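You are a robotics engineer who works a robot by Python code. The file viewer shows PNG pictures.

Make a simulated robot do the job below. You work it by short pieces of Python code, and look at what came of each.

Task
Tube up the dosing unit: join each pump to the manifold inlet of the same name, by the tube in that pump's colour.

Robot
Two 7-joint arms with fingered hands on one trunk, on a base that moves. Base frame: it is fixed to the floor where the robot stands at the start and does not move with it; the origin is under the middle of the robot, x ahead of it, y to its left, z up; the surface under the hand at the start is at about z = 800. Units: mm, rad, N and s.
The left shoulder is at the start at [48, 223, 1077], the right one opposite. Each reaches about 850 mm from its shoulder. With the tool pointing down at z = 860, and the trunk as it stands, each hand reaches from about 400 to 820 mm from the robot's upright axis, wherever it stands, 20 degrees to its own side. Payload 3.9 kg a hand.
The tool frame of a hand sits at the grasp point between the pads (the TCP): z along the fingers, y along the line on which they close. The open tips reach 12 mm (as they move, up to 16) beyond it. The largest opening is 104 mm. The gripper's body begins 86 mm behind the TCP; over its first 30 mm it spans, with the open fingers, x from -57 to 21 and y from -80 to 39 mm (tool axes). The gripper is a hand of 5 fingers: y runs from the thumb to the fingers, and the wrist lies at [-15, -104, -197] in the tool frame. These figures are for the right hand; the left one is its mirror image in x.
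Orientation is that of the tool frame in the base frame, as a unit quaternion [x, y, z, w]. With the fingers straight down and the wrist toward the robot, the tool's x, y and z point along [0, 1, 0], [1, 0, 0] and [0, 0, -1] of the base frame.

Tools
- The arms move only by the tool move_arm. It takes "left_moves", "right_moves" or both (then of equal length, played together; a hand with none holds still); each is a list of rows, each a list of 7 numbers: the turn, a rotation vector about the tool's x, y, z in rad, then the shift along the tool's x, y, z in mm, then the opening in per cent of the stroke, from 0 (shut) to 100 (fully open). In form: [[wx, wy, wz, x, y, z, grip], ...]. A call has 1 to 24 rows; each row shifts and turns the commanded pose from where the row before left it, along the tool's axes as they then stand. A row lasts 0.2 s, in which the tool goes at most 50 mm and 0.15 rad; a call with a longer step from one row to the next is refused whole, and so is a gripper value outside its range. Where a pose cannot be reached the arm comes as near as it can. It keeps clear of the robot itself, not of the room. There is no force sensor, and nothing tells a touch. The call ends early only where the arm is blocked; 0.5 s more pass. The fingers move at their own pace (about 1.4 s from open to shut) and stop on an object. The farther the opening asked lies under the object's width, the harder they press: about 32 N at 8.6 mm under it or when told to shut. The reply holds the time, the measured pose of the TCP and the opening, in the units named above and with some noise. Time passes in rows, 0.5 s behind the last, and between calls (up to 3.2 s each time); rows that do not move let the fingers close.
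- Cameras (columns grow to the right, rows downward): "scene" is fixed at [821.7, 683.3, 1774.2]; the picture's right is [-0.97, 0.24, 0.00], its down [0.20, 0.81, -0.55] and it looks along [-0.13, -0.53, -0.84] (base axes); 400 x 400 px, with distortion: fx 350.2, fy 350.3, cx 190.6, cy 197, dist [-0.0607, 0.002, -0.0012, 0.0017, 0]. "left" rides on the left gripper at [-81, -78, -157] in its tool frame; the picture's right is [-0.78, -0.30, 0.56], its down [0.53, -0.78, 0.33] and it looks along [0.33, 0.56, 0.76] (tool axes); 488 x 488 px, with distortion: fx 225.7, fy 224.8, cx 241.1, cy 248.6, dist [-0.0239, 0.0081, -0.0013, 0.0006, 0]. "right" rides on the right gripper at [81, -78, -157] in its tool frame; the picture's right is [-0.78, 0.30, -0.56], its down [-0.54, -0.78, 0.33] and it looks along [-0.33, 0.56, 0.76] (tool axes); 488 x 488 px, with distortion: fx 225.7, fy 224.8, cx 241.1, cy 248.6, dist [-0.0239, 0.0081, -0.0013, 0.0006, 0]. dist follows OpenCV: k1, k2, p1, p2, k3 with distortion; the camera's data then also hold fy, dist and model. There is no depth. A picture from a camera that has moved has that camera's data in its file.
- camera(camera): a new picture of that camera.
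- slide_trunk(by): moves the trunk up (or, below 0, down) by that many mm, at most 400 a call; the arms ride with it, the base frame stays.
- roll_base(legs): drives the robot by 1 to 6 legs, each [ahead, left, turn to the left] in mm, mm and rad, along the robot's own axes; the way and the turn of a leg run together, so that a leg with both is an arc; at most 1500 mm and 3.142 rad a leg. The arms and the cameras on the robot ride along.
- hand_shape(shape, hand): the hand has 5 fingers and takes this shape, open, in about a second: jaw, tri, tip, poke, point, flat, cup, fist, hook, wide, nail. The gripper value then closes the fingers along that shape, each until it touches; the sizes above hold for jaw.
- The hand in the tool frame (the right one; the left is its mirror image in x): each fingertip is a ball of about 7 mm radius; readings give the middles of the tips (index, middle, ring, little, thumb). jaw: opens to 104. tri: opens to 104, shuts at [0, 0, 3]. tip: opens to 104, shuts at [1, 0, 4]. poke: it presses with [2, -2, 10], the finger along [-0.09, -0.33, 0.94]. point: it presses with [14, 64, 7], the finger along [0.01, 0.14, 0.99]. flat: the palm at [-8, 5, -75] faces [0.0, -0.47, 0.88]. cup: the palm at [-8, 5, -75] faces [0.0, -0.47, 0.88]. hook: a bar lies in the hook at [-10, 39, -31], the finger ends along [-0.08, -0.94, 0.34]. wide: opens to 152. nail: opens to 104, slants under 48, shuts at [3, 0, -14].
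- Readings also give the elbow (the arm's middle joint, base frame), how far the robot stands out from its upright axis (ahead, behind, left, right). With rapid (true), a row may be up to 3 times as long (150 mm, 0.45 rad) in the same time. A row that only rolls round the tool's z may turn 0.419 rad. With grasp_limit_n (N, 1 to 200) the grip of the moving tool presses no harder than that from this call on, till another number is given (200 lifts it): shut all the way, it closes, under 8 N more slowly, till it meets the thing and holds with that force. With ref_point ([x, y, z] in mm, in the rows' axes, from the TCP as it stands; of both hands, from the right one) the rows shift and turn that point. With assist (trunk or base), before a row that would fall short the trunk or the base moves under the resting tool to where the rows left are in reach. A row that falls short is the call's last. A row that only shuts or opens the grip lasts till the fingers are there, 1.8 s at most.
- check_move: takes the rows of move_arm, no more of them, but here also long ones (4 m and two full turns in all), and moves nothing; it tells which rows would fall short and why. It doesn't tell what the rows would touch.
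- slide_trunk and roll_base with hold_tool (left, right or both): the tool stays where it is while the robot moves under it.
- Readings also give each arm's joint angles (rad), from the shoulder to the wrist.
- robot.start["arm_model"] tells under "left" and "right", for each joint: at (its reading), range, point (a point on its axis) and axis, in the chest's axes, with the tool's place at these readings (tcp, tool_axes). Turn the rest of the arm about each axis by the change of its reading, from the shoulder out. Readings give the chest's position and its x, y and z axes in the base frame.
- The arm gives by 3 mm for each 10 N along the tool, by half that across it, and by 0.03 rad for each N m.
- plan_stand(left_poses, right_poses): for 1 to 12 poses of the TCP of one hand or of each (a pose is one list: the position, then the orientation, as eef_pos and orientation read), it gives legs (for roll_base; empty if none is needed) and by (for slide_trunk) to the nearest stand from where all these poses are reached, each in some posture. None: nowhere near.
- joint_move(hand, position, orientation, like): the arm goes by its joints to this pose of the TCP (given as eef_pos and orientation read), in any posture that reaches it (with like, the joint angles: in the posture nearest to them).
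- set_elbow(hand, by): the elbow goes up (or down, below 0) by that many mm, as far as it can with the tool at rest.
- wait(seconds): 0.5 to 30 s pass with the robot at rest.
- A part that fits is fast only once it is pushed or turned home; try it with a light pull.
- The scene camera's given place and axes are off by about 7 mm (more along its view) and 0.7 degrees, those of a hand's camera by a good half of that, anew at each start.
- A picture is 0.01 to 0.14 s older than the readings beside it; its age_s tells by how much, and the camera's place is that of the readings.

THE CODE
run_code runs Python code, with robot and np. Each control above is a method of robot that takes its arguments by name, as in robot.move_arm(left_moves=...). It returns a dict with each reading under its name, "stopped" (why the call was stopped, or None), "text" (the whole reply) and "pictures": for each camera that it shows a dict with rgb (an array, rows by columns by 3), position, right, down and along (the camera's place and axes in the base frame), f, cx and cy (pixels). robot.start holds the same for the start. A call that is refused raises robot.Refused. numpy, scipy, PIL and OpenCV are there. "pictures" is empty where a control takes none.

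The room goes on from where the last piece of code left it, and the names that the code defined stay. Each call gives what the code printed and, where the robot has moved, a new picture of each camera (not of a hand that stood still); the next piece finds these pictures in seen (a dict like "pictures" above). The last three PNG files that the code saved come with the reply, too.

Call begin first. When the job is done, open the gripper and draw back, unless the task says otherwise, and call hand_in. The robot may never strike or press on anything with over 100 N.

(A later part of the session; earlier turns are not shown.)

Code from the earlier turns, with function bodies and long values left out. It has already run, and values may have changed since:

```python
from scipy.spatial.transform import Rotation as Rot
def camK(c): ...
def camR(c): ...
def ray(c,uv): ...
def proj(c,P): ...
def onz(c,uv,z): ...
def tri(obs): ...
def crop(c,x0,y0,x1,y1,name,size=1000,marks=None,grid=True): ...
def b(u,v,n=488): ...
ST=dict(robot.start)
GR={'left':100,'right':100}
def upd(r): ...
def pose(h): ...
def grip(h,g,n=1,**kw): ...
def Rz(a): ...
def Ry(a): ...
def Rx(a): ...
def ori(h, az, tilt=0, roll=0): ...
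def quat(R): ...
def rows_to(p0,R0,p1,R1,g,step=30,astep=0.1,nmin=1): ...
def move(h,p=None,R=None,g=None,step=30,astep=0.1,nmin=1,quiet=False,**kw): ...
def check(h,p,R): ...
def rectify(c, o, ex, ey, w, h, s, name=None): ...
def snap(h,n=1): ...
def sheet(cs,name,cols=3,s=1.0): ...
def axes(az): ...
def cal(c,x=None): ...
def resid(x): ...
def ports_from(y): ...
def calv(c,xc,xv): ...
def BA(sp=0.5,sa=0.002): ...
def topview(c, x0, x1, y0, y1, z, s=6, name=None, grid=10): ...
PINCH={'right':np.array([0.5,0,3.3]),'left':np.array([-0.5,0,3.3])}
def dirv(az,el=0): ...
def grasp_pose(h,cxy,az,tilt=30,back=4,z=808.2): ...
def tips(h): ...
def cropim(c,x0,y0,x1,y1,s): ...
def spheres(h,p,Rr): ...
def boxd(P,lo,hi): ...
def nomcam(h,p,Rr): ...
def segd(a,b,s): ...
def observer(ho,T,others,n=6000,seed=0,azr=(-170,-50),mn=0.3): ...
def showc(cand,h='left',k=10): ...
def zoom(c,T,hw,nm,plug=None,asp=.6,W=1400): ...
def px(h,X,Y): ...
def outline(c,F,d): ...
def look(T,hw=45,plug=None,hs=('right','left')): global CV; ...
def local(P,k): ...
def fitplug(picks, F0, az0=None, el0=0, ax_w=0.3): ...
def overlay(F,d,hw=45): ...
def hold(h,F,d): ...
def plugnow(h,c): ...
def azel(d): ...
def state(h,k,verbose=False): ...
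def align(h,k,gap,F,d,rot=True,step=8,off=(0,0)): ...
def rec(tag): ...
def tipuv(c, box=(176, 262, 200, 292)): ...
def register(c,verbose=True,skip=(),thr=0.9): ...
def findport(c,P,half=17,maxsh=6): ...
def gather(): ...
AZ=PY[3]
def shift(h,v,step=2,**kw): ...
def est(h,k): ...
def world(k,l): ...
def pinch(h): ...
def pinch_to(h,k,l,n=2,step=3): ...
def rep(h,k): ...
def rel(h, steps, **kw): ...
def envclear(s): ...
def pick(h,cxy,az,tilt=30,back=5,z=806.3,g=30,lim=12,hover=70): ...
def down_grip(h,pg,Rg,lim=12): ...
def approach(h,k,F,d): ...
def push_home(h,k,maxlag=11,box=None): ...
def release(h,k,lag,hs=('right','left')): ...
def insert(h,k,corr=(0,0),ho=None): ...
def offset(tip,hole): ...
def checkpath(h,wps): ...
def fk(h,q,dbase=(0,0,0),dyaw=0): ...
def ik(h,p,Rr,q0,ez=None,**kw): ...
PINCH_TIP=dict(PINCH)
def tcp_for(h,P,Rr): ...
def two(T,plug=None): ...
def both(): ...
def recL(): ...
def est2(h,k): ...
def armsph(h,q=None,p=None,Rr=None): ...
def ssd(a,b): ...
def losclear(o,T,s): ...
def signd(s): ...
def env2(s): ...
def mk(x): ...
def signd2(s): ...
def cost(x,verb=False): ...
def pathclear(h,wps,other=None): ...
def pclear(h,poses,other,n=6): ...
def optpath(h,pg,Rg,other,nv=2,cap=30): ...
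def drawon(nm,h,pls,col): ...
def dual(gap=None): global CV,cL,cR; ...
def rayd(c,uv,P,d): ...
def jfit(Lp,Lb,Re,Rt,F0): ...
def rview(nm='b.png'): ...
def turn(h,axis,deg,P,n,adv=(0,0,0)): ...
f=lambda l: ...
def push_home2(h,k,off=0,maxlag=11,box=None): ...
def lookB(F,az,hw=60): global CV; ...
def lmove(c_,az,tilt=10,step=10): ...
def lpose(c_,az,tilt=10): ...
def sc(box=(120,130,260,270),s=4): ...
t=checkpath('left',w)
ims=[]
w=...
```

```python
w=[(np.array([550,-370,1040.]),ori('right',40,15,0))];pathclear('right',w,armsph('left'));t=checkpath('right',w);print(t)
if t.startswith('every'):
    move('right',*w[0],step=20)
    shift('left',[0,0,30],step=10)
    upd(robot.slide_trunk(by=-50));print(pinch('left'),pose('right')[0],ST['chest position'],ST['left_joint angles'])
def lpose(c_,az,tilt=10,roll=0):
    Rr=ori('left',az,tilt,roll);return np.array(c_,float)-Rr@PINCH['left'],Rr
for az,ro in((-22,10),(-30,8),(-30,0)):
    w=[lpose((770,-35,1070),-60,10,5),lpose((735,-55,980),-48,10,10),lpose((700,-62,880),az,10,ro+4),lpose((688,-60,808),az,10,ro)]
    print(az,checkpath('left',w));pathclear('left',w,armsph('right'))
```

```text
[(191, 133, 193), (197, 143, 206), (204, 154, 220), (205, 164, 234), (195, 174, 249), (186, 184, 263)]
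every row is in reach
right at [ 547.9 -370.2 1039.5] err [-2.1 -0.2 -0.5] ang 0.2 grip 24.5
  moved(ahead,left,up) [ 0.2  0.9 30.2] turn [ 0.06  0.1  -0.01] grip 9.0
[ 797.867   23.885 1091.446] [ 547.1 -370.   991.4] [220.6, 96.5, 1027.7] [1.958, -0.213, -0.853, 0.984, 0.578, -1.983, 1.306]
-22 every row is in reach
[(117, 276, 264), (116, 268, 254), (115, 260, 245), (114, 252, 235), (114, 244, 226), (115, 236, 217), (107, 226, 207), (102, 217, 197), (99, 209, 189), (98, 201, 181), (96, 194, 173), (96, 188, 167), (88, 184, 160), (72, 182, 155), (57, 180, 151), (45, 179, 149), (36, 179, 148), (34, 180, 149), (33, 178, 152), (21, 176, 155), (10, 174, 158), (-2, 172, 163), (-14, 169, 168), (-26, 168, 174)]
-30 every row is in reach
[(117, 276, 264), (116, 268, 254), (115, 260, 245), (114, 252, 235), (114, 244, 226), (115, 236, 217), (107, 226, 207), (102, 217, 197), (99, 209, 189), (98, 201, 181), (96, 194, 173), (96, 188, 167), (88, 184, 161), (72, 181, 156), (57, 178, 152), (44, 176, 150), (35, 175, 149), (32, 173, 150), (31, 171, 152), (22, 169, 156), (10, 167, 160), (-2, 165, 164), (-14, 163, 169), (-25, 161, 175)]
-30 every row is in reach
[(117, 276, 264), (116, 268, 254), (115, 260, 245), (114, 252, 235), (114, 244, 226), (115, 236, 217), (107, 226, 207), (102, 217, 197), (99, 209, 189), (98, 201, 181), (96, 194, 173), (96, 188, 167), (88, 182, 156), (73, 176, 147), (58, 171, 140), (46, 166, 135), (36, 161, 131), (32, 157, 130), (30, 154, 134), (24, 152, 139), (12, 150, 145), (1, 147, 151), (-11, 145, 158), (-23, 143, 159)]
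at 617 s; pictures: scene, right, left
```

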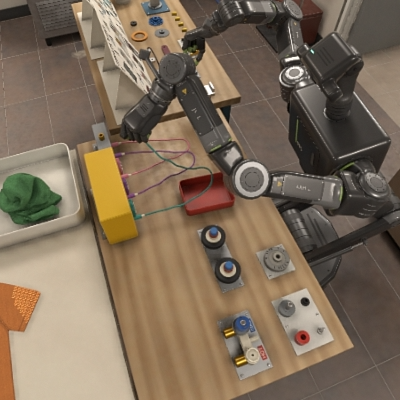

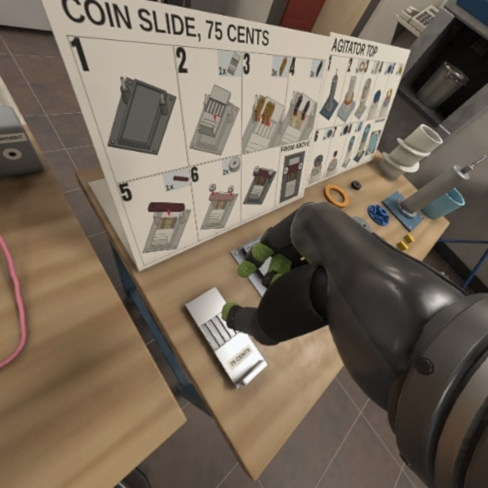

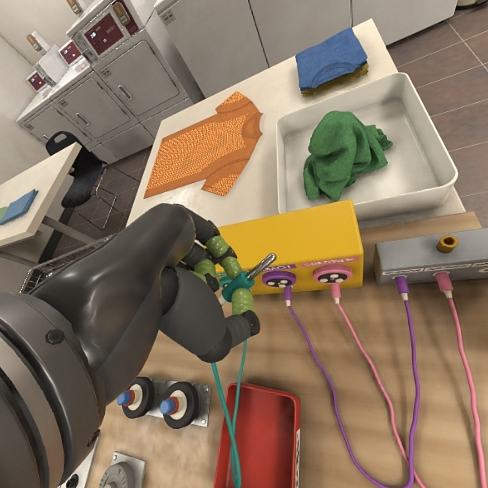

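```python
ims=[];im2=[]
for p,Rr in [lpose((770,-35,1070),-58,10,5),lpose((740,-60,980),-42,10,10),lpose((710,-65,900),-26,10,13),lpose((696,-63,850),-24,10,10)]:
    r=move('left',p,Rr,step=10,astep=.05);ims.append(sc((110,100,260,250),3.5));im2.append(cropim(snap('left'),170,230,320,380,3.5))
    if r['stopped'] or 'out of reach' in r['text']: print(r['text']);break
sheet(ims,'a.png',2);sheet(im2,'b.png',2)
```

```text
left at [ 770.4  -36.6 1053.3] err [ 1.563 -1.019 -1.909] ang 0.25 grip 9.0
left at [737.1 -62.  965.8] err [-1.083 -0.167  0.421] ang 0.25 grip 9.0
left at [708.9 -67.3 885.1] err [ 0.475  0.648 -0.433] ang 0.07 grip 8.4
left at [694.5 -66.  834.9] err [-0.338 -0.695 -0.479] ang 0.29 grip 8.4
at 625 s; pictures: scene, left, a.png, b.png
```

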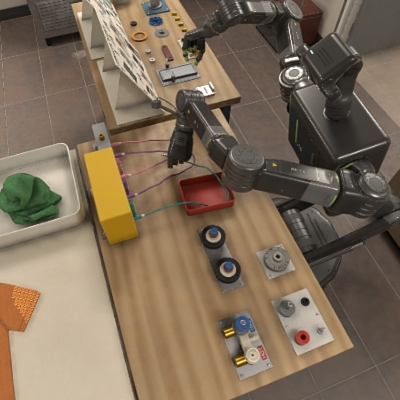

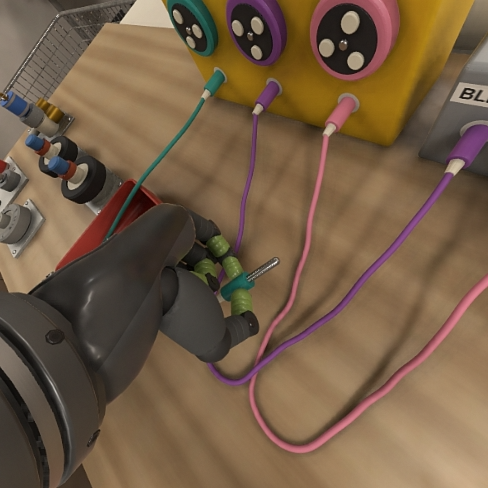

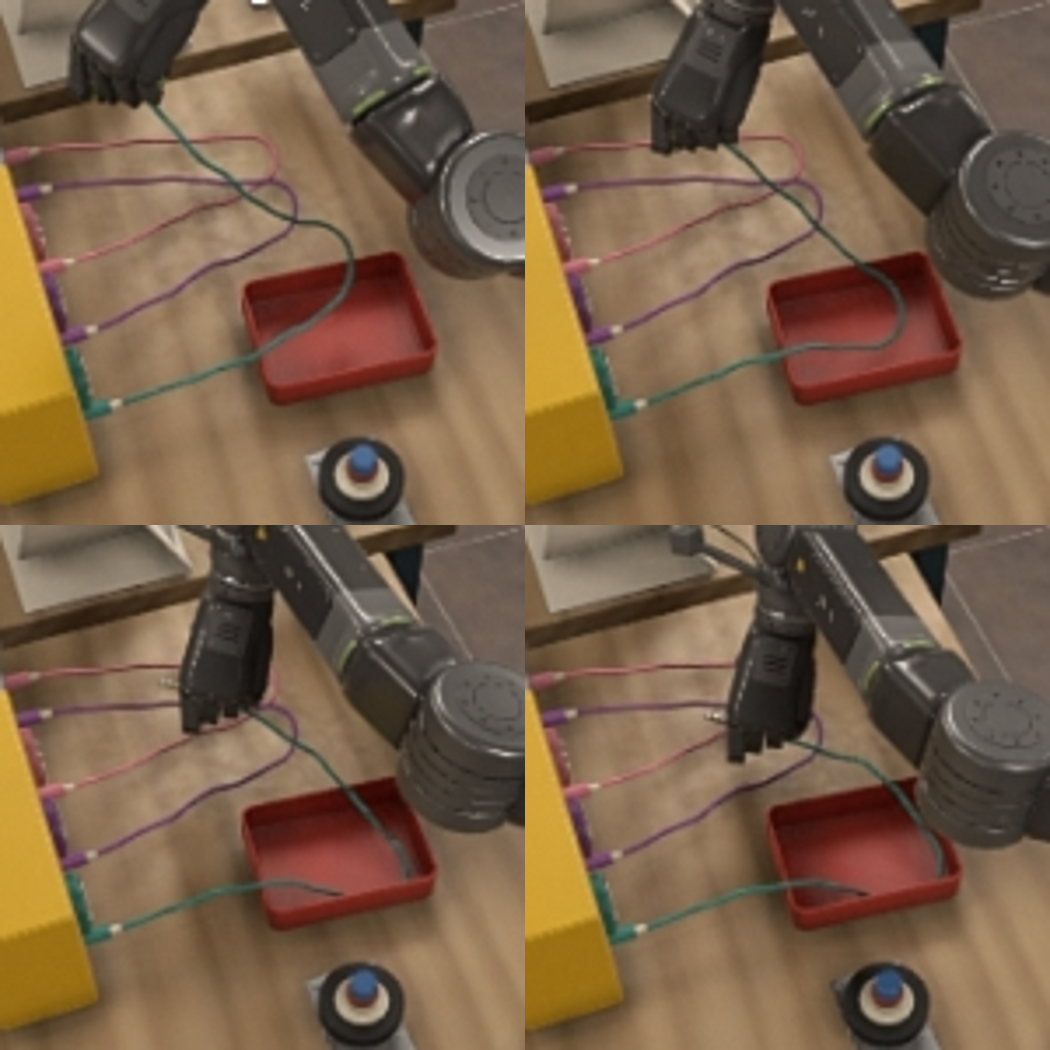

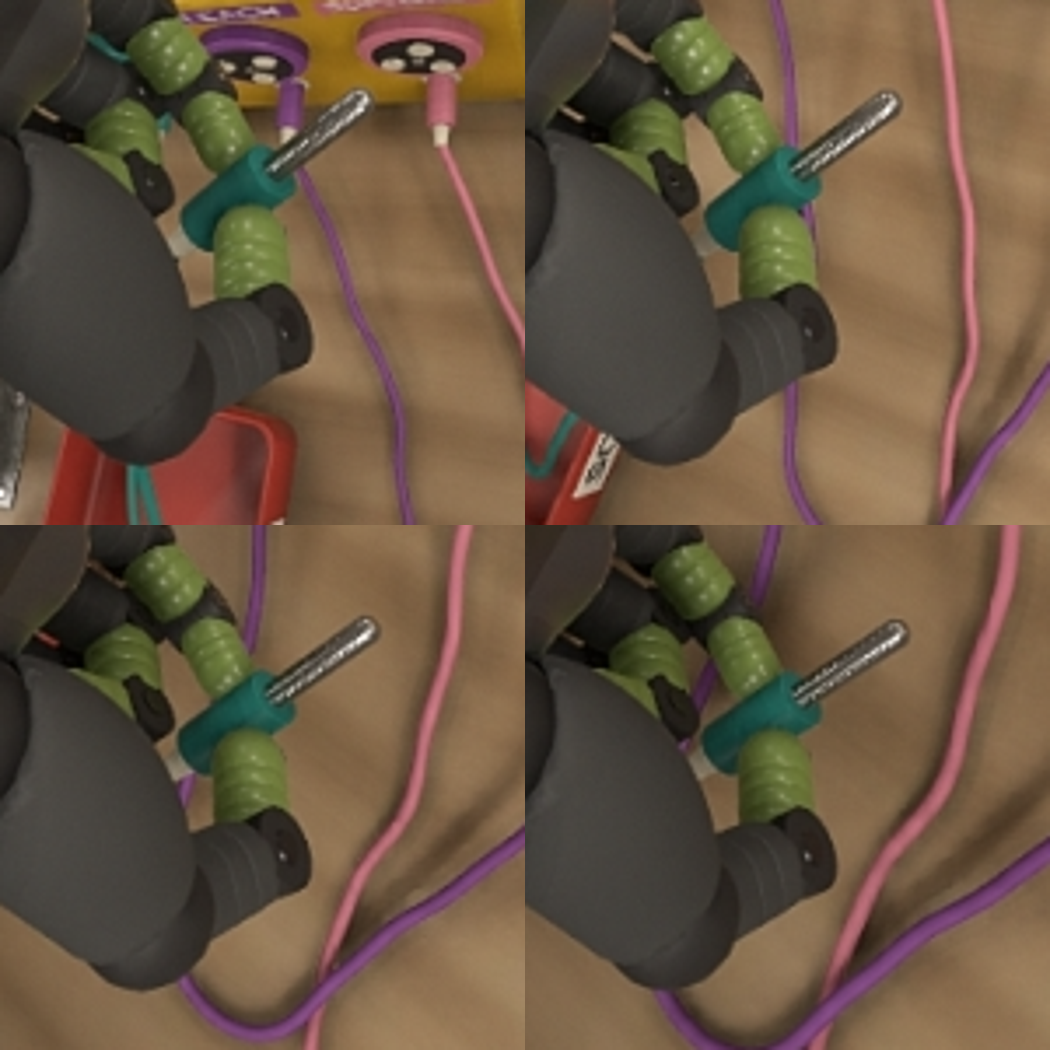

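```python
ims=[];im2=[]
for p,Rr in [lpose((692,-62,825),-25,10,6),lpose((691,-62,814),-25,9,4),lpose((691,-62,808.5),-25,8,3)]:
    r=move('left',p,Rr,step=4,astep=.03);ims.append(sc((110,100,260,250),3.5));im2.append(cropim(snap('left'),170,230,320,380,3.5));print(tips('left')[[0,4]].round(1))
    if r['stopped'] or 'out of reach' in r['text']: print(r['text']);break
sheet(ims+im2,'a.png',3)
```

```text
left at [690.8 -62.5 811. ] err [-0.432  0.854  0.766] ang 0.75 grip 8.4
[[697.5 -51.5 824.3]
 [686.2 -72.2 828.1]]
left at [689.7 -63.1 801.2] err [-0.515 -0.323  2.006] ang 0.43 grip 8.4
[[696.4 -52.9 815. ]
 [685.4 -74.5 817.4]]
left at [689.9 -61.2 798.3] err [-0.19   1.232  4.613] ang 1.59 grip 8.4
[[696.5 -50.9 812.1]
 [685.7 -72.7 814.5]]
at 629 s; pictures: scene, left, a.png
```

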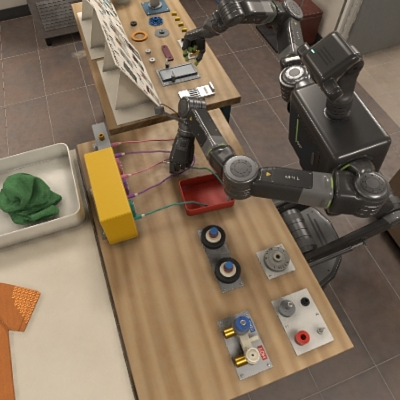

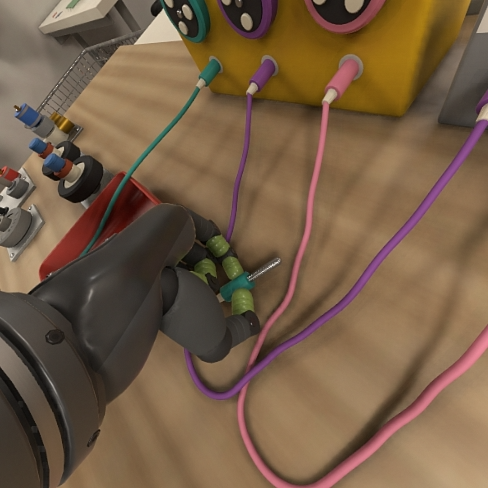

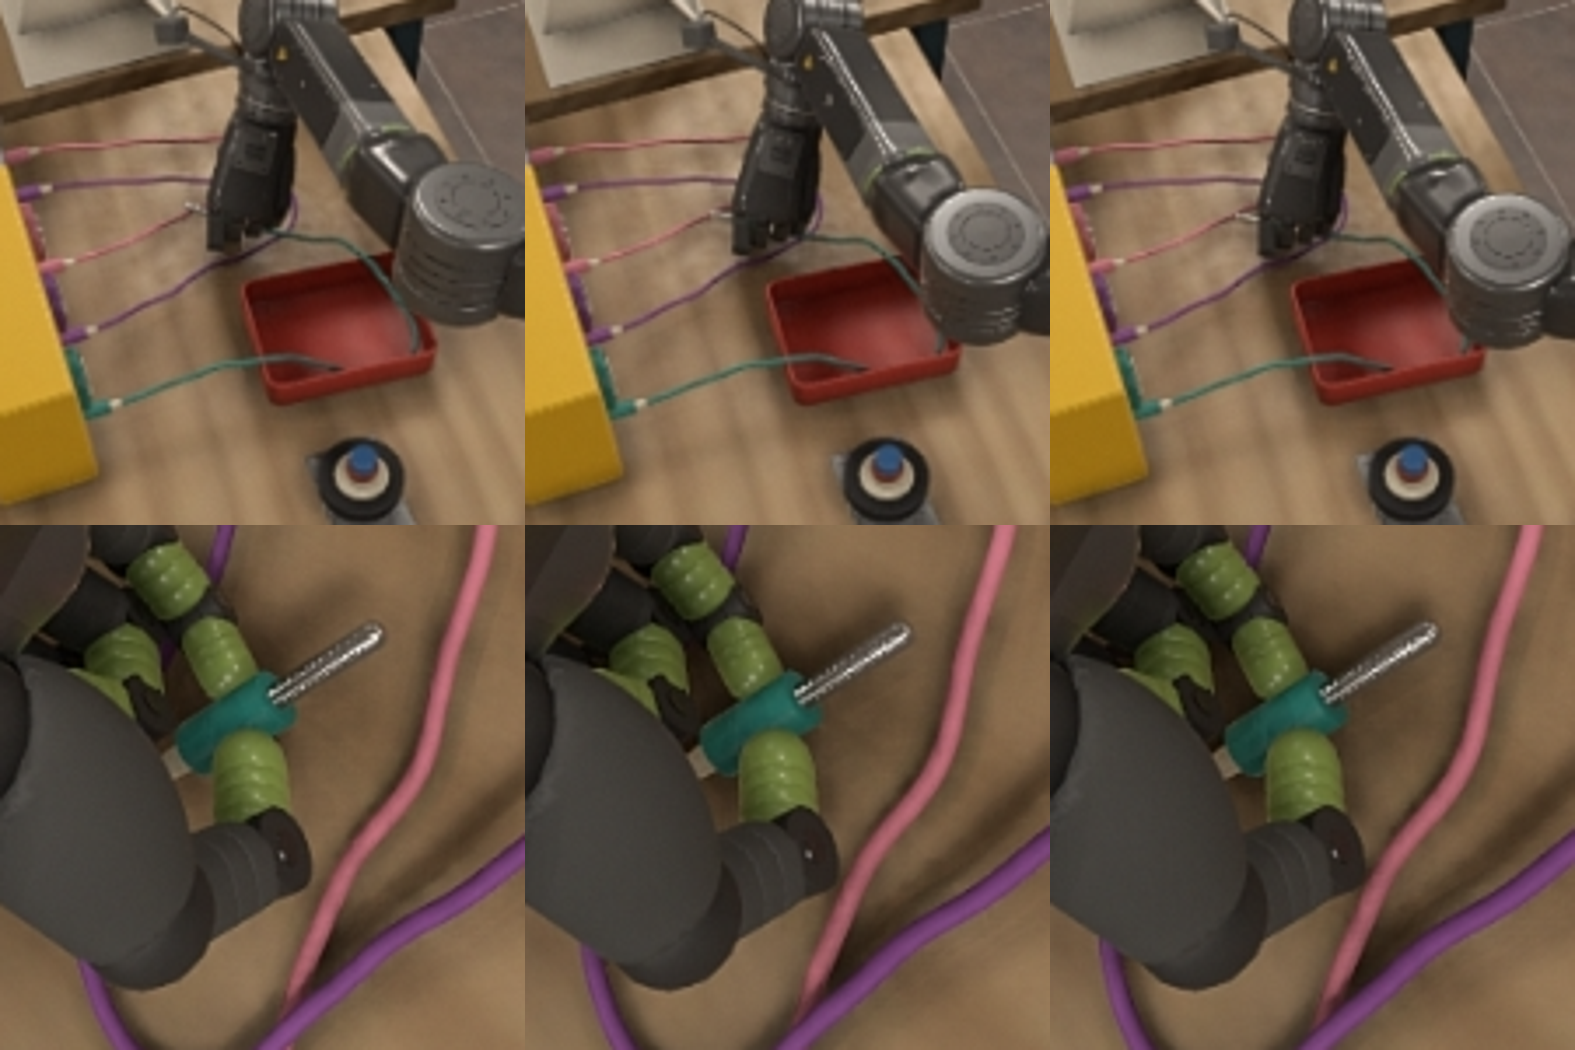

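```python
rel('left',[(0,0,1.5)]*2);grip('left',24);shift('left',[0,0,40],step=6)
w=[lpose((668,-40,900),-40,10,5)];print(checkpath('left',w));move('left',*w[0],step=12)
cL=cal(snap('left'));topview(cL,620,780,-140,20,806.3,s=7,name='a.png',grid=10);sheet([sc((110,100,260,250),6)],'b.png',1)
```

```text
moved(ahead,left,up) [ 2.   0.3 41. ] turn [0. 0. 0.] grip 25.0
every row is in reach
left at [665.4 -41.8 884.6] err [-1.673 -0.888 -0.609] ang 0.43 grip 25.0
at 635 s; pictures: scene, left, a.png, b.png
```

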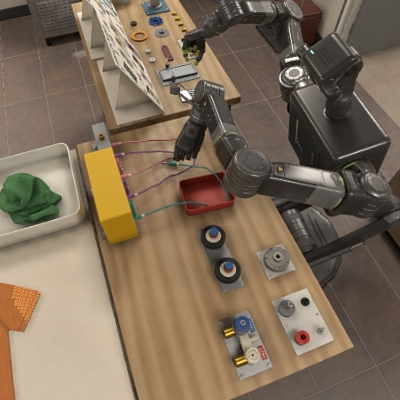

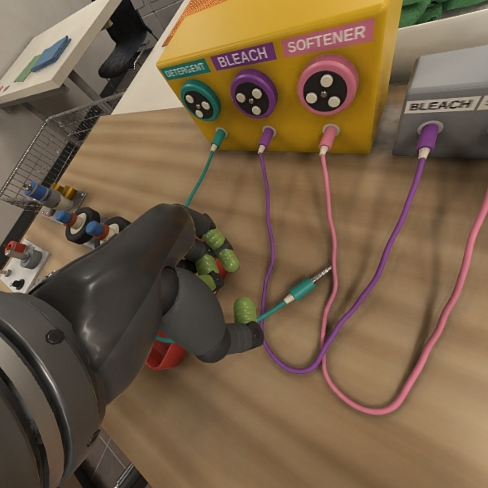

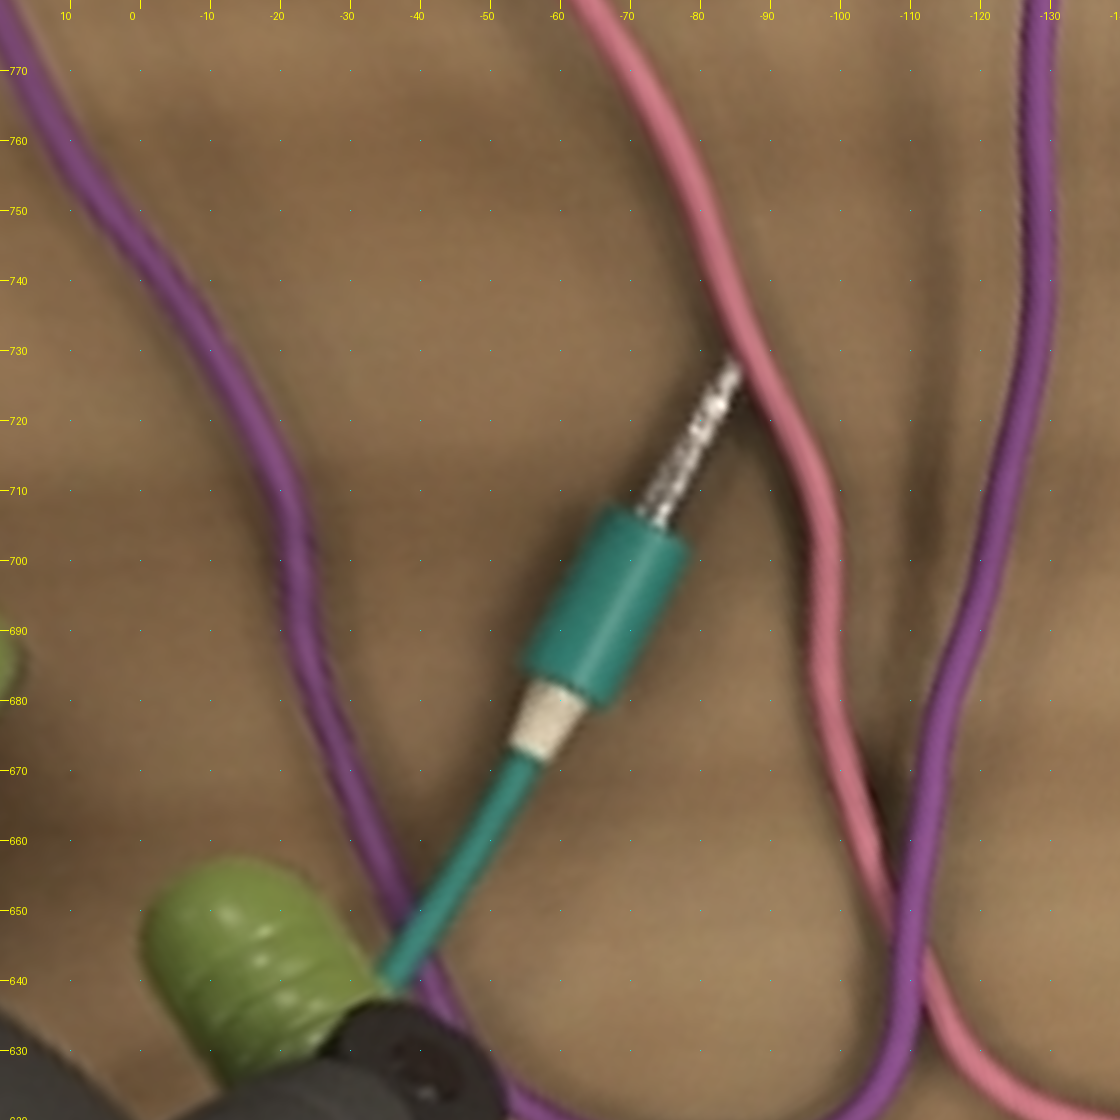

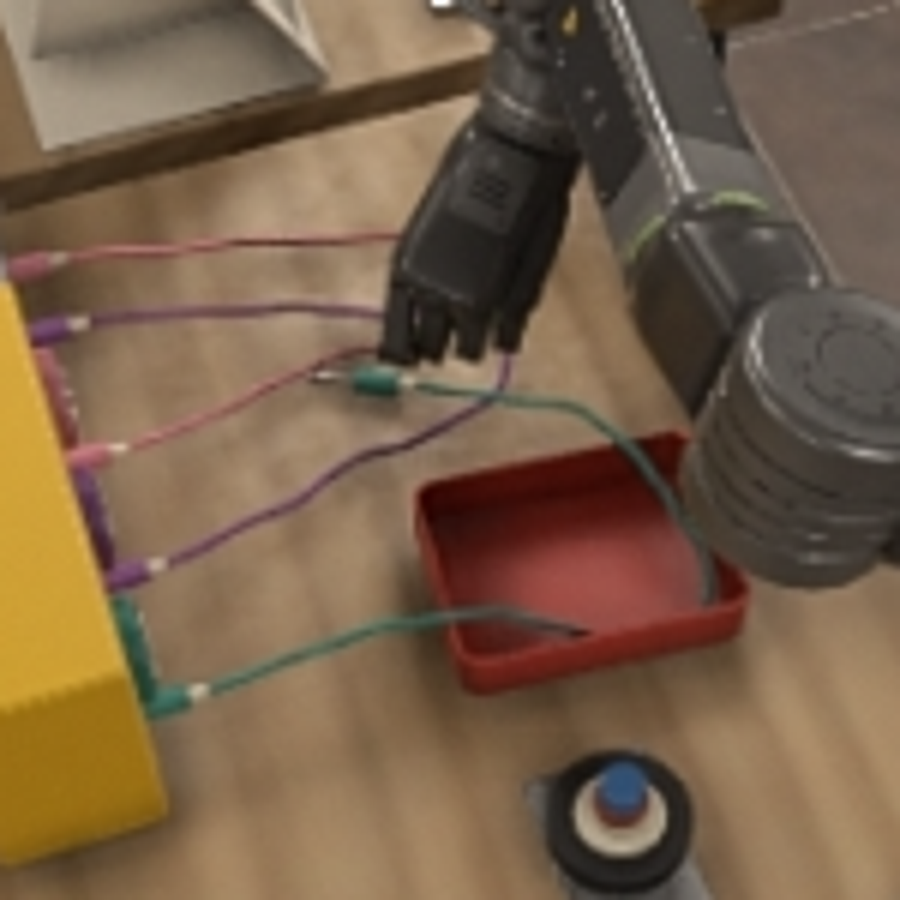

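```python
cB1=cL
w=[lpose((700,60,960),-60,12,0),(np.array([770,250,945.]),ori('left',-105,12,-25))]
t=checkpath('left',w);print(t);pathclear('left',w,armsph('right'))
if t.startswith('every'):
    for p,Rr in w: move('left',p,Rr,step=20,astep=.08)
    upd(robot.slide_trunk(by=50));print(ST['chest position'],pose('left')[0],pose('right')[0])
    upd(robot.hand_shape(shape='tip',hand='left'));PINCH['left']=PINCH_TIP['left'];GR['left']=100;grip('left',24)
    pr,Rr=grasp_pose('right',(694,-67),-27.5,30,5,806.3)
    w=[(np.array([620,-200,1000.]),ori('right',10,25,0)),(pr+[0,0,80],Rr),(pr,Rr)]
    print(checkpath('right',w));pathclear('right',w,armsph('left'))
```

```text
every row is in reach
[(66, 215, 160), (67, 232, 179), (70, 251, 199), (75, 269, 219), (82, 288, 232), (91, 307, 246), (98, 344, 276), (88, 382, 311), (76, 423, 351), (69, 466, 394), (70, 510, 441), (77, 554, 491)]
left at [700.6  60.7 945.5] err [0.403 1.042 0.342] ang 0.24 grip 25.0
left at [769.5 250.6 945.6] err [-0.5  0.6  0.6] ang 0.27 grip 25.0
[198.7, 97.8, 1079.9] [769.7 250.8 993.8] [ 548.6 -369.4 1039.5]
every row is in reach
[(217, 174, 455), (211, 161, 425), (204, 150, 396), (197, 144, 367), (190, 143, 330), (184, 148, 290), (165, 152, 249), (146, 160, 209), (127, 172, 172), (104, 187, 138), (80, 205, 109), (57, 226, 88), (49, 224, 93), (44, 223, 100), (32, 222, 107), (19, 221, 114), (6, 221, 122), (-8, 220, 128)]
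at 644 s; pictures: scene, right, left
```

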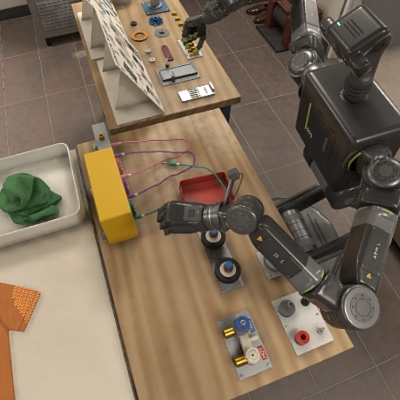

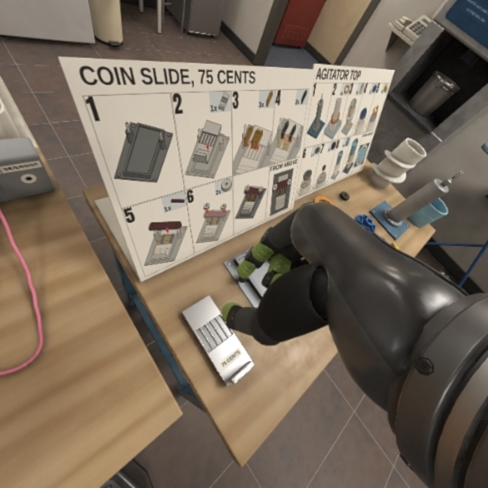

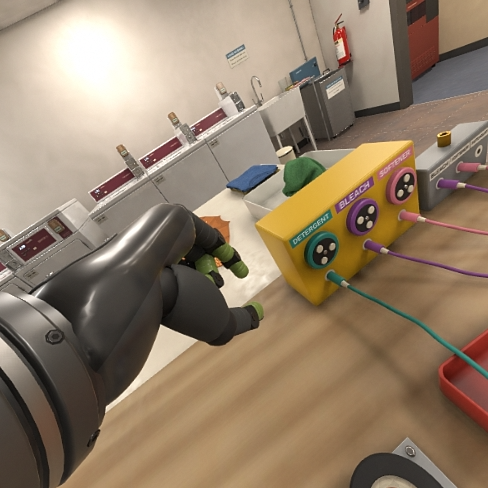

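```python
move('right',*w[0],step=25);move('right',pr+[-12,6,75],Rr,step=20,g=26)
CV={'left':cB1,'right':cal(snap('right'))}
F0=np.array([705.5,-73,806.3]);d0=dirv(-27.5)
zoom(CV['left'],F0,50,'a.png',(F0,d0));zoom(CV['right'],F0,50,'b.png',(F0,d0))
```

```text
right at [ 619.4 -201.5  998.9] err [-0.6 -1.5 -1.1] ang 0.26 grip 24.5
right at [ 650.8 -121.4  935.7] err [-24.917 -63.671  51.792] ang 17.14 grip 25.7
at 648 s; pictures: scene, right, a.png, b.png
```

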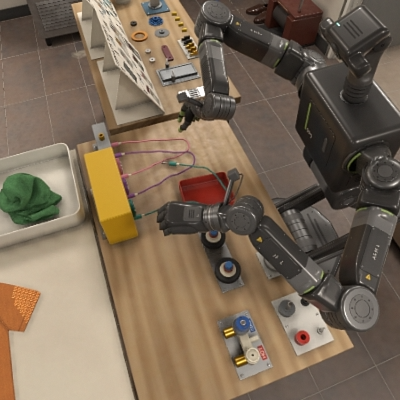

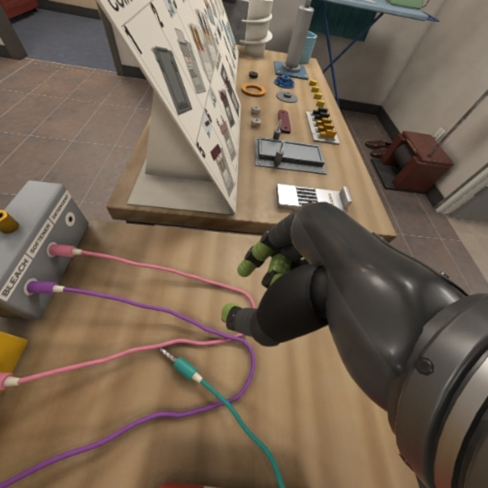

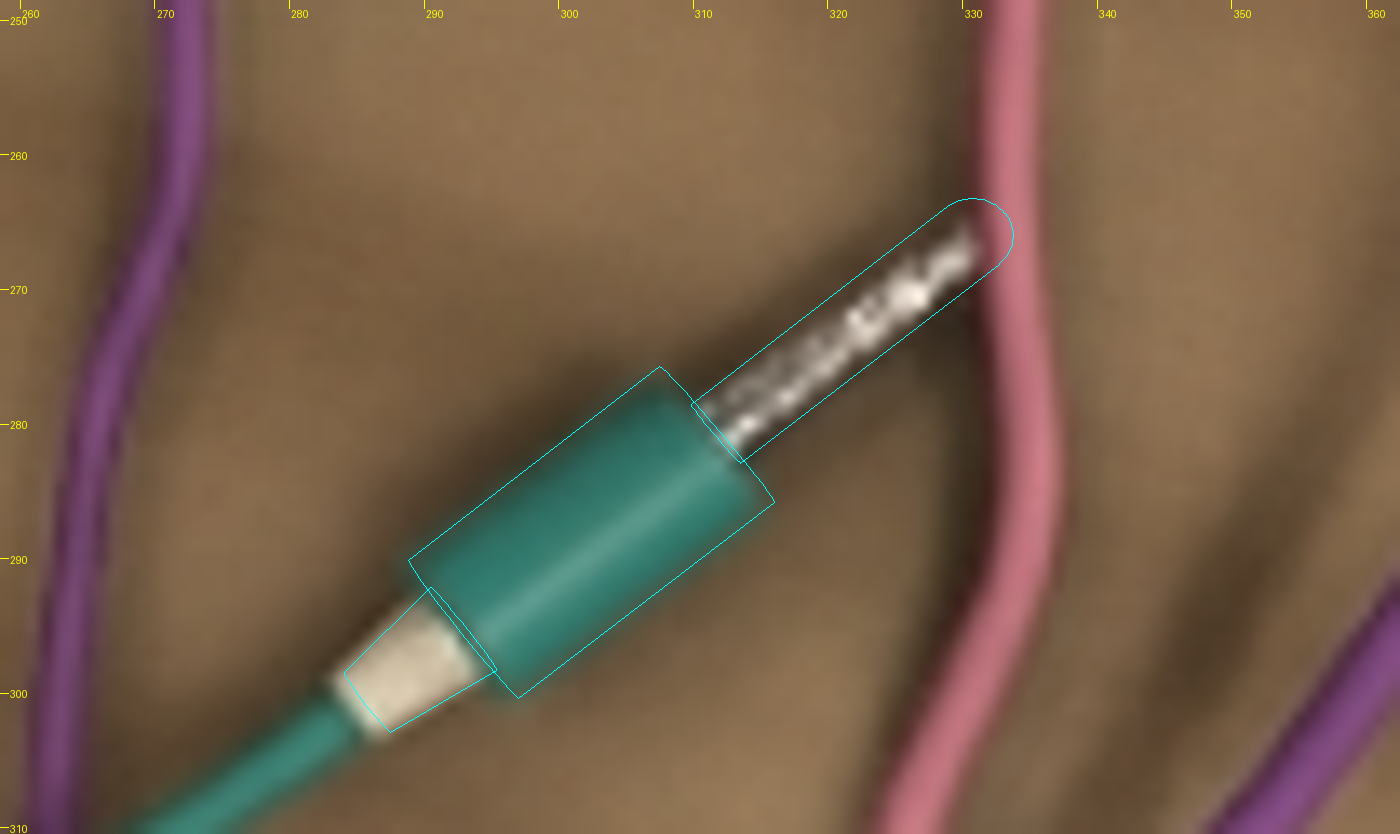

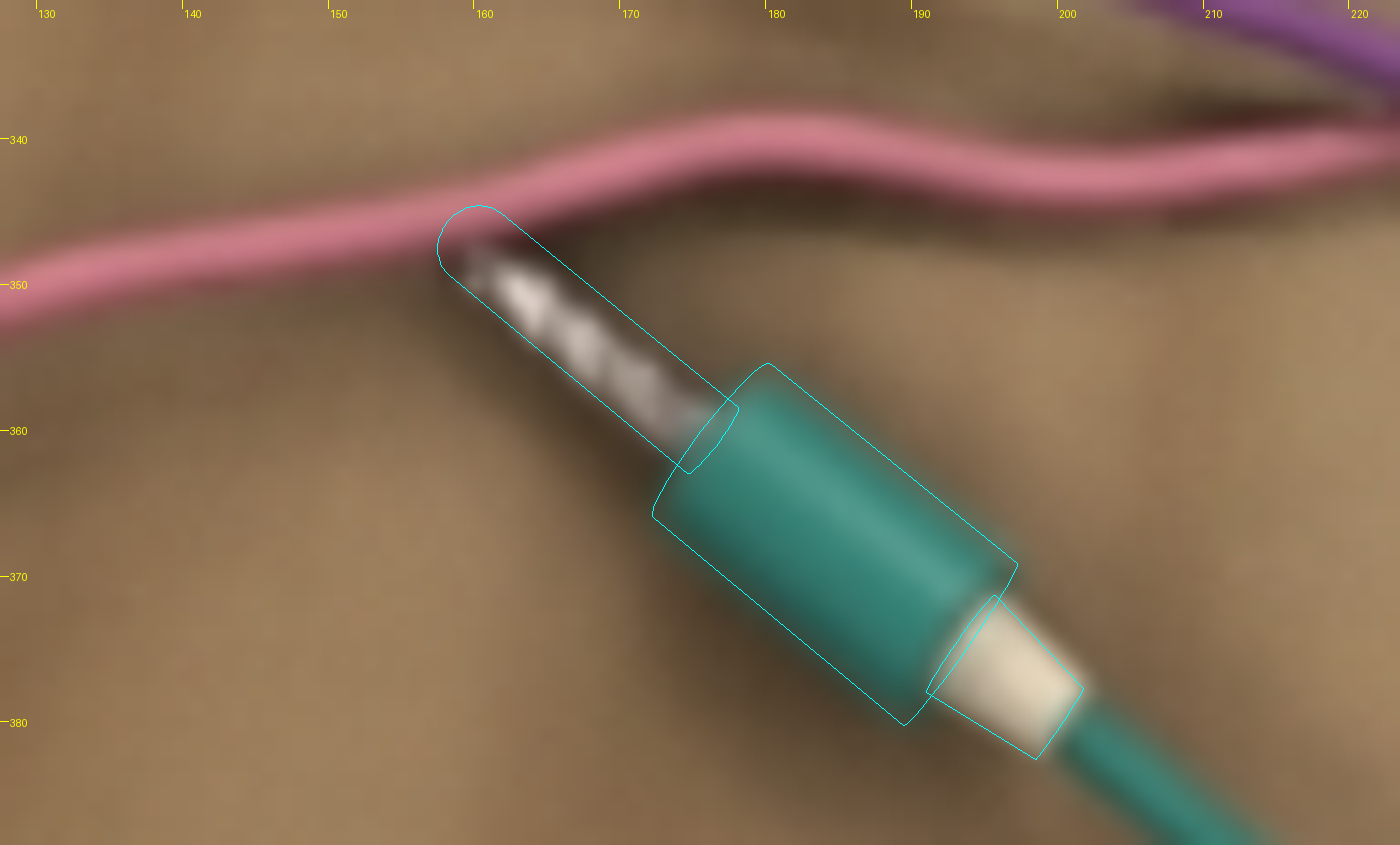

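```python
print([l for l in ST['text'].split('\n') if 'reach' in l or 'short' in l],ST['right_joint angles'],ST['right_elbow'])
print(checkpath('right',[(pr+[0,0,75],Rr),(pr,Rr)]))
```

```text
['right hand out of reach, approached as far as the arm can: row 6 (row 6: joint 2, 6 at its end (1 is at the shoulder); short by 9.0 mm and 0.035 rad)'] [-1.052, 2.562, 1.234, 2.091, -1.74, 2.009, 0.171] [503.9, -287.6, 1175.5]
right hand would fall short: row 1, 2, 4 (row 1: joint 2, 6 at its end (1 is at the shoulder); short by 42.0 mm and 0.14 rad; another posture of the arm reaches the last pose; with assist the robot looks for a place from which the rows are in reach)
at 648 s; pictures: scene
```

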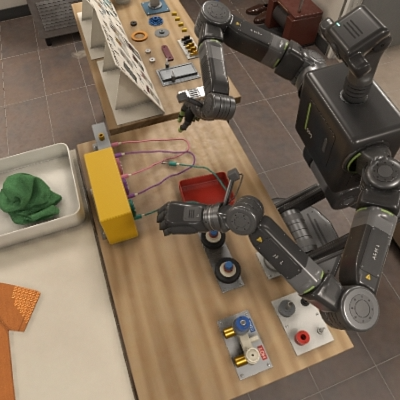

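```python
w=[(np.array([600,-220,1020.]),ori('right',15,22,0)),(np.array([510,-380,1090.]),ori('right',35,15,0))]
t=checkpath('right',w);print(t)
if t.startswith('every'):
    for p,Rr_ in w: move('right',p,Rr_,step=25)
q=np.array(ST['right_joint angles']);print(q,ST['right_elbow'])
qa=np.array([q[0]+np.pi,np.pi-q[1],q[2]-np.pi,*q[3:]]);qa,_=ik('right',*pose('right'),qa);print(qa.round(2))
for t in np.linspace(0,1,9):
    qq=q+(qa-q)*t;a,B,pts=fk('right',qq);s=armsph('right',qq);print(a.round(),pts[3].round(),round(signd2(s)),round((s[:,2]-s[:,3]).min()))
```

```text
every row is in reach
right at [ 600.8 -220.1 1019.9] err [ 0.8 -0.1 -0.1] ang 0.37 grip 25.7
right at [ 508.8 -380.1 1092. ] err [-1.2 -0.1  2. ] ang 0.4 grip 25.7
[-0.463  1.435  1.489  2.176 -1.81   2.011 -1.861] [225.1, -453.3, 1060.8]
[ 2.68  1.71 -1.66  2.18 -1.81  2.01 -1.86]
[ 508. -380. 1093.] [ 222. -452. 1060.] 248 1008
[ 522. -364. 1097.] [ 241. -452. 1065.] 237 1013
[ 530. -354. 1105.] [ 251. -452. 1076.] 234 1024
[ 531. -351. 1114.] [ 253. -452. 1088.] 237 1036
[ 527. -356. 1120.] [ 247. -452. 1097.] 245 1045
[ 519. -365. 1122.] [ 236. -452. 1100.] 253 1048
[ 511. -375. 1117.] [ 225. -452. 1093.] 258 1041
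[ 506. -382. 1106.] [ 219. -452. 1079.] 256 1027
[ 509. -380. 1092.] [ 222. -452. 1060.] 247 1008
at 653 s; pictures: scene, right
```

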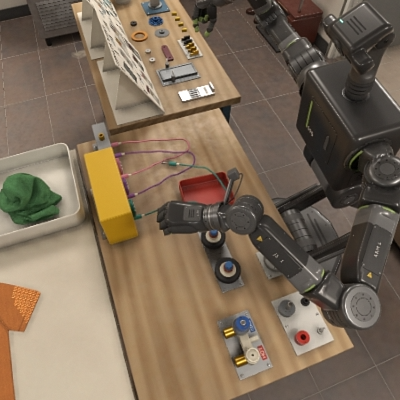

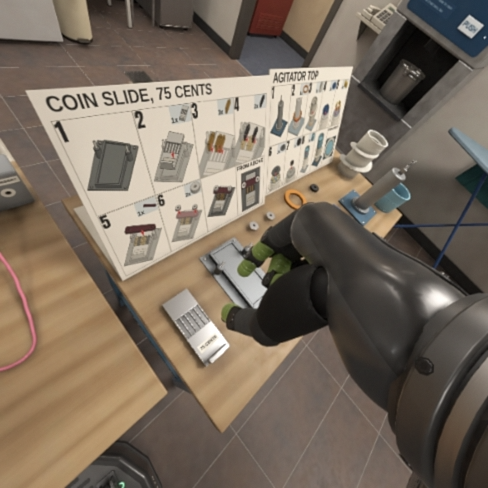

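```python
pJ,RJ=np.array([570,-250,1060.]),ori('right',20,20,0)
qa,el=ik('right',pJ,RJ,np.array([2.452,0.688,-2.087,2.084,-1.726,1.581,-0.73]));print(qa.round(2),el.round())
for t in np.linspace(0,1,9):
    qq=q+(qa-q)*t;a,B,pts=fk('right',qq);s=armsph('right',qq);print(a.round(),pts[3].round(),round(signd2(s)),round((s[:,2]-s[:,3]).min()),round(ssd(s,armsph('left'))))
```

```text
[ 2.73  1.27 -2.03  2.36 -1.72  1.9  -0.92] [ 302. -431. 1176.]
[ 508. -380. 1093.] [ 222. -452. 1060.] 248 1008 515
[ 525. -357. 1074.] [ 238. -451. 1047.] 223 995 502
[ 544. -326. 1061.] [ 260. -449. 1040.] 199 988 481
[ 562. -292. 1054.] [ 286. -446. 1043.] 181 991 452
[ 574. -258. 1053.] [ 310. -443. 1057.] 174 1005 419
[ 581. -234. 1054.] [ 327. -439. 1082.] 177 1030 390
[ 583. -222. 1056.] [ 332. -436. 1113.] 182 1046 369
[ 579. -228. 1058.] [ 324. -433. 1147.] 185 1049 363
[ 570. -250. 1060.] [ 302. -431. 1176.] 189 1052 376
at 653 s; pictures: none, as the robot has not moved
```

```python
r=upd(robot.joint_move(hand='right',position=pJ.tolist(),orientation=Rot.from_matrix(RJ).as_quat().tolist(),like=qa.tolist()));print(pose('right')[0],ST['right_joint angles'])
pr,Rr=grasp_pose('right',(694,-67),-27.5,30,5,806.3)
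w=[(np.array([650,-130,960.]),ori('right',-5,25,0)),(pr+[0,0,70],Rr),(pr,Rr)]
t=checkpath('right',w);print(t)
if t.startswith('every'):
    move('right',*w[0],step=20);move('right',*w[1],step=20,g=26);print(ST['right_joint angles'])
    move('right',pr+[0,0,20],Rr,step=12);move('right',pr+[0,0,9],Rr,step=5);print(tips('right')[[0,4]].round(1))
    c=cal(snap('right'));zoom(c,F0,60,'b.png',(F0,d0),asp=.75,W=1200)
```

```text
[ 570.4 -250.4 1060.3] [2.602, 1.29, -1.888, 2.36, -1.738, 1.939, -0.93]
every row is in reach
right at [ 650.4 -129.8  957.7] err [ 0.4  0.2 -2.3] ang 0.45 grip 25.7
right at [687.1 -64.5 880.3] err [-0.617 -0.771  1.392] ang 0.58 grip 25.7
[2.087, 0.202, -2.152, 1.702, -1.504, 1.819, 0.426]
right at [687.3 -64.1 828.7] err [-0.417 -0.371 -0.208] ang 0.12 grip 25.7
right at [688.3 -62.6 817.9] err [ 0.583  1.129 -0.008] ang 0.46 grip 25.7
[[680.6 -81.7 814.2]
 [699.7 -44.7 815. ]]
at 667 s; pictures: scene, right, b.png
```

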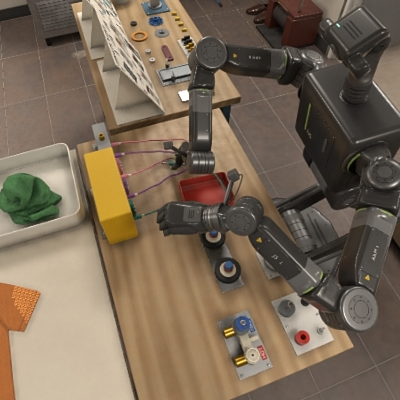

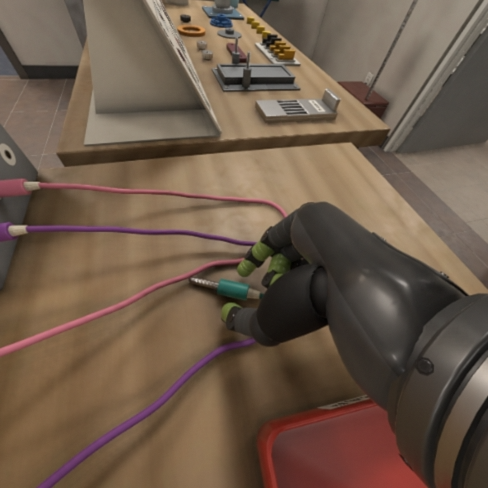

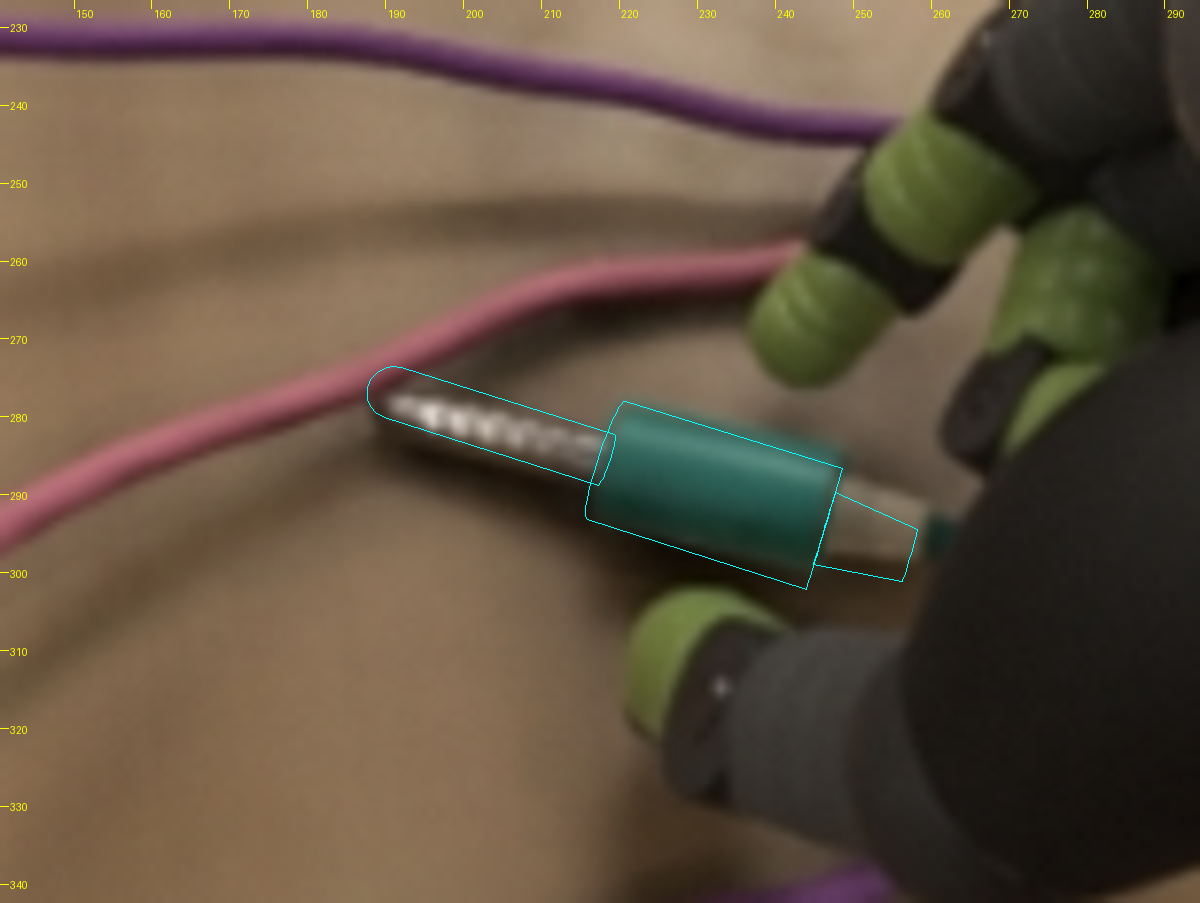

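```python
Rg=ori('right',-27.5,30,0);pg=np.array([694.2,-67.6,806.3])-dirv(-27.5)*4-Rg@PINCH['right']
down_grip('right',pg,Rg,12)
im=[cropim(snap('right'),170,245,280,325,5)]
shift('right',-dirv(-27.5)*8+[0,0,2],step=3);shift('right',[0,0,45],step=8);im.append(cropim(snap('right'),170,245,280,325,5))
sheet(im,'a.png',2)
```

```text
right at [689.  -64.1 812.2] err [0.196 0.691 3.292] ang 0.44 grip 27.0
  tips z [808.8 810.1]
  tips z [809.1 809.9] grip 7.0 [1.4, 11.2, 3.9] [1.2, -11.6, 3.1]
  moved(ahead,left,up) [-7.3  3.7 -0.3] turn [-0.16  0.3  -0.05] grip 5.4
  moved(ahead,left,up) [-0.4  1.2 45.5] turn [0. 0. 0.] grip 7.9
at 673 s; pictures: scene, right, a.png
```

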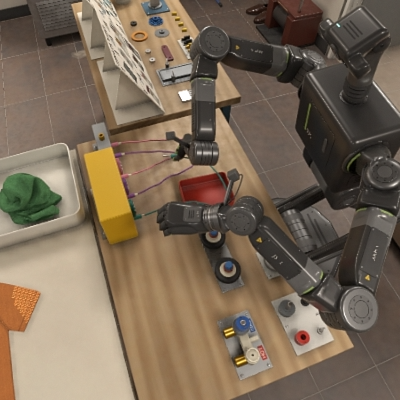

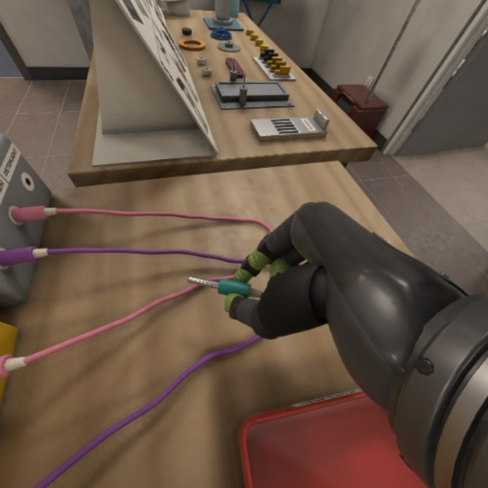

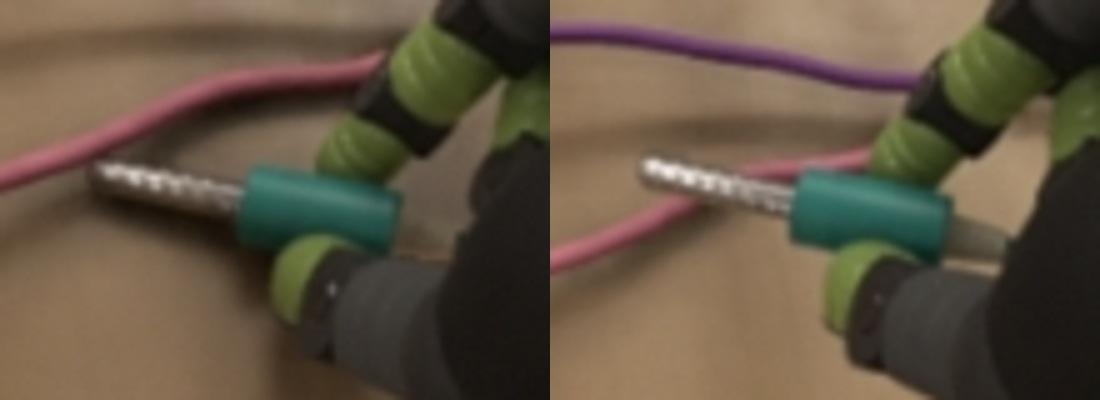

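```python
def rpose(c_,az,tilt=30,roll=0):
    Rr=ori('right',az,tilt,roll);return np.array(c_,float)-Rr@PINCH['right'],Rr
w=[rpose((720,-85,895),-25),rpose((760,-150,895),-15),rpose(world('m3',[-110,10,35]),0),rpose(world('m3',[-95,0,14]),AZ)]
t=checkpath('right',w);print(t);pathclear('right',w,armsph('left'))
ims=[];im=[]
if t.startswith('every'):
    for p,Rr in w:
        r=move('right',p,Rr,step=14,astep=.06);ims.append(sc((100,100,260,250),3));im.append(cropim(snap('right'),170,245,280,325,4.3))
        if r['stopped'] or ST['right_grip_width']<2: break
    sheet(ims,'a.png',2);sheet(im,'b.png',2)
```

```text
every row is in reach
[(45, 222, 102), (42, 218, 103), (41, 213, 105), (41, 209, 107), (43, 204, 110), (45, 200, 112), (43, 188, 125), (41, 175, 137), (40, 163, 150), (39, 151, 163), (39, 140, 176), (39, 128, 189), (36, 114, 206), (33, 99, 222), (30, 84, 239), (27, 68, 257), (23, 52, 274), (22, 37, 292), (19, 35, 296), (17, 33, 300), (15, 31, 304), (13, 28, 308), (12, 26, 312), (11, 24, 316)]
right at [717.7 -85.5 895.8] err [-0.412 -1.38  -1.808] ang 0.23 grip 6.4
right at [ 758.2 -149.4  898.4] err [0.212 0.061 0.792] ang 0.32 grip 6.4
right at [ 783.7 -228.2  881. ] err [ 0.833 -0.381  2.03 ] ang 0.49 grip 6.3
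right at [ 798.9 -235.   855.9] err [ 0.187  1.619 -2.07 ] ang 0.36 grip 7.4
at 680 s; pictures: scene, right, a.png, b.png
```

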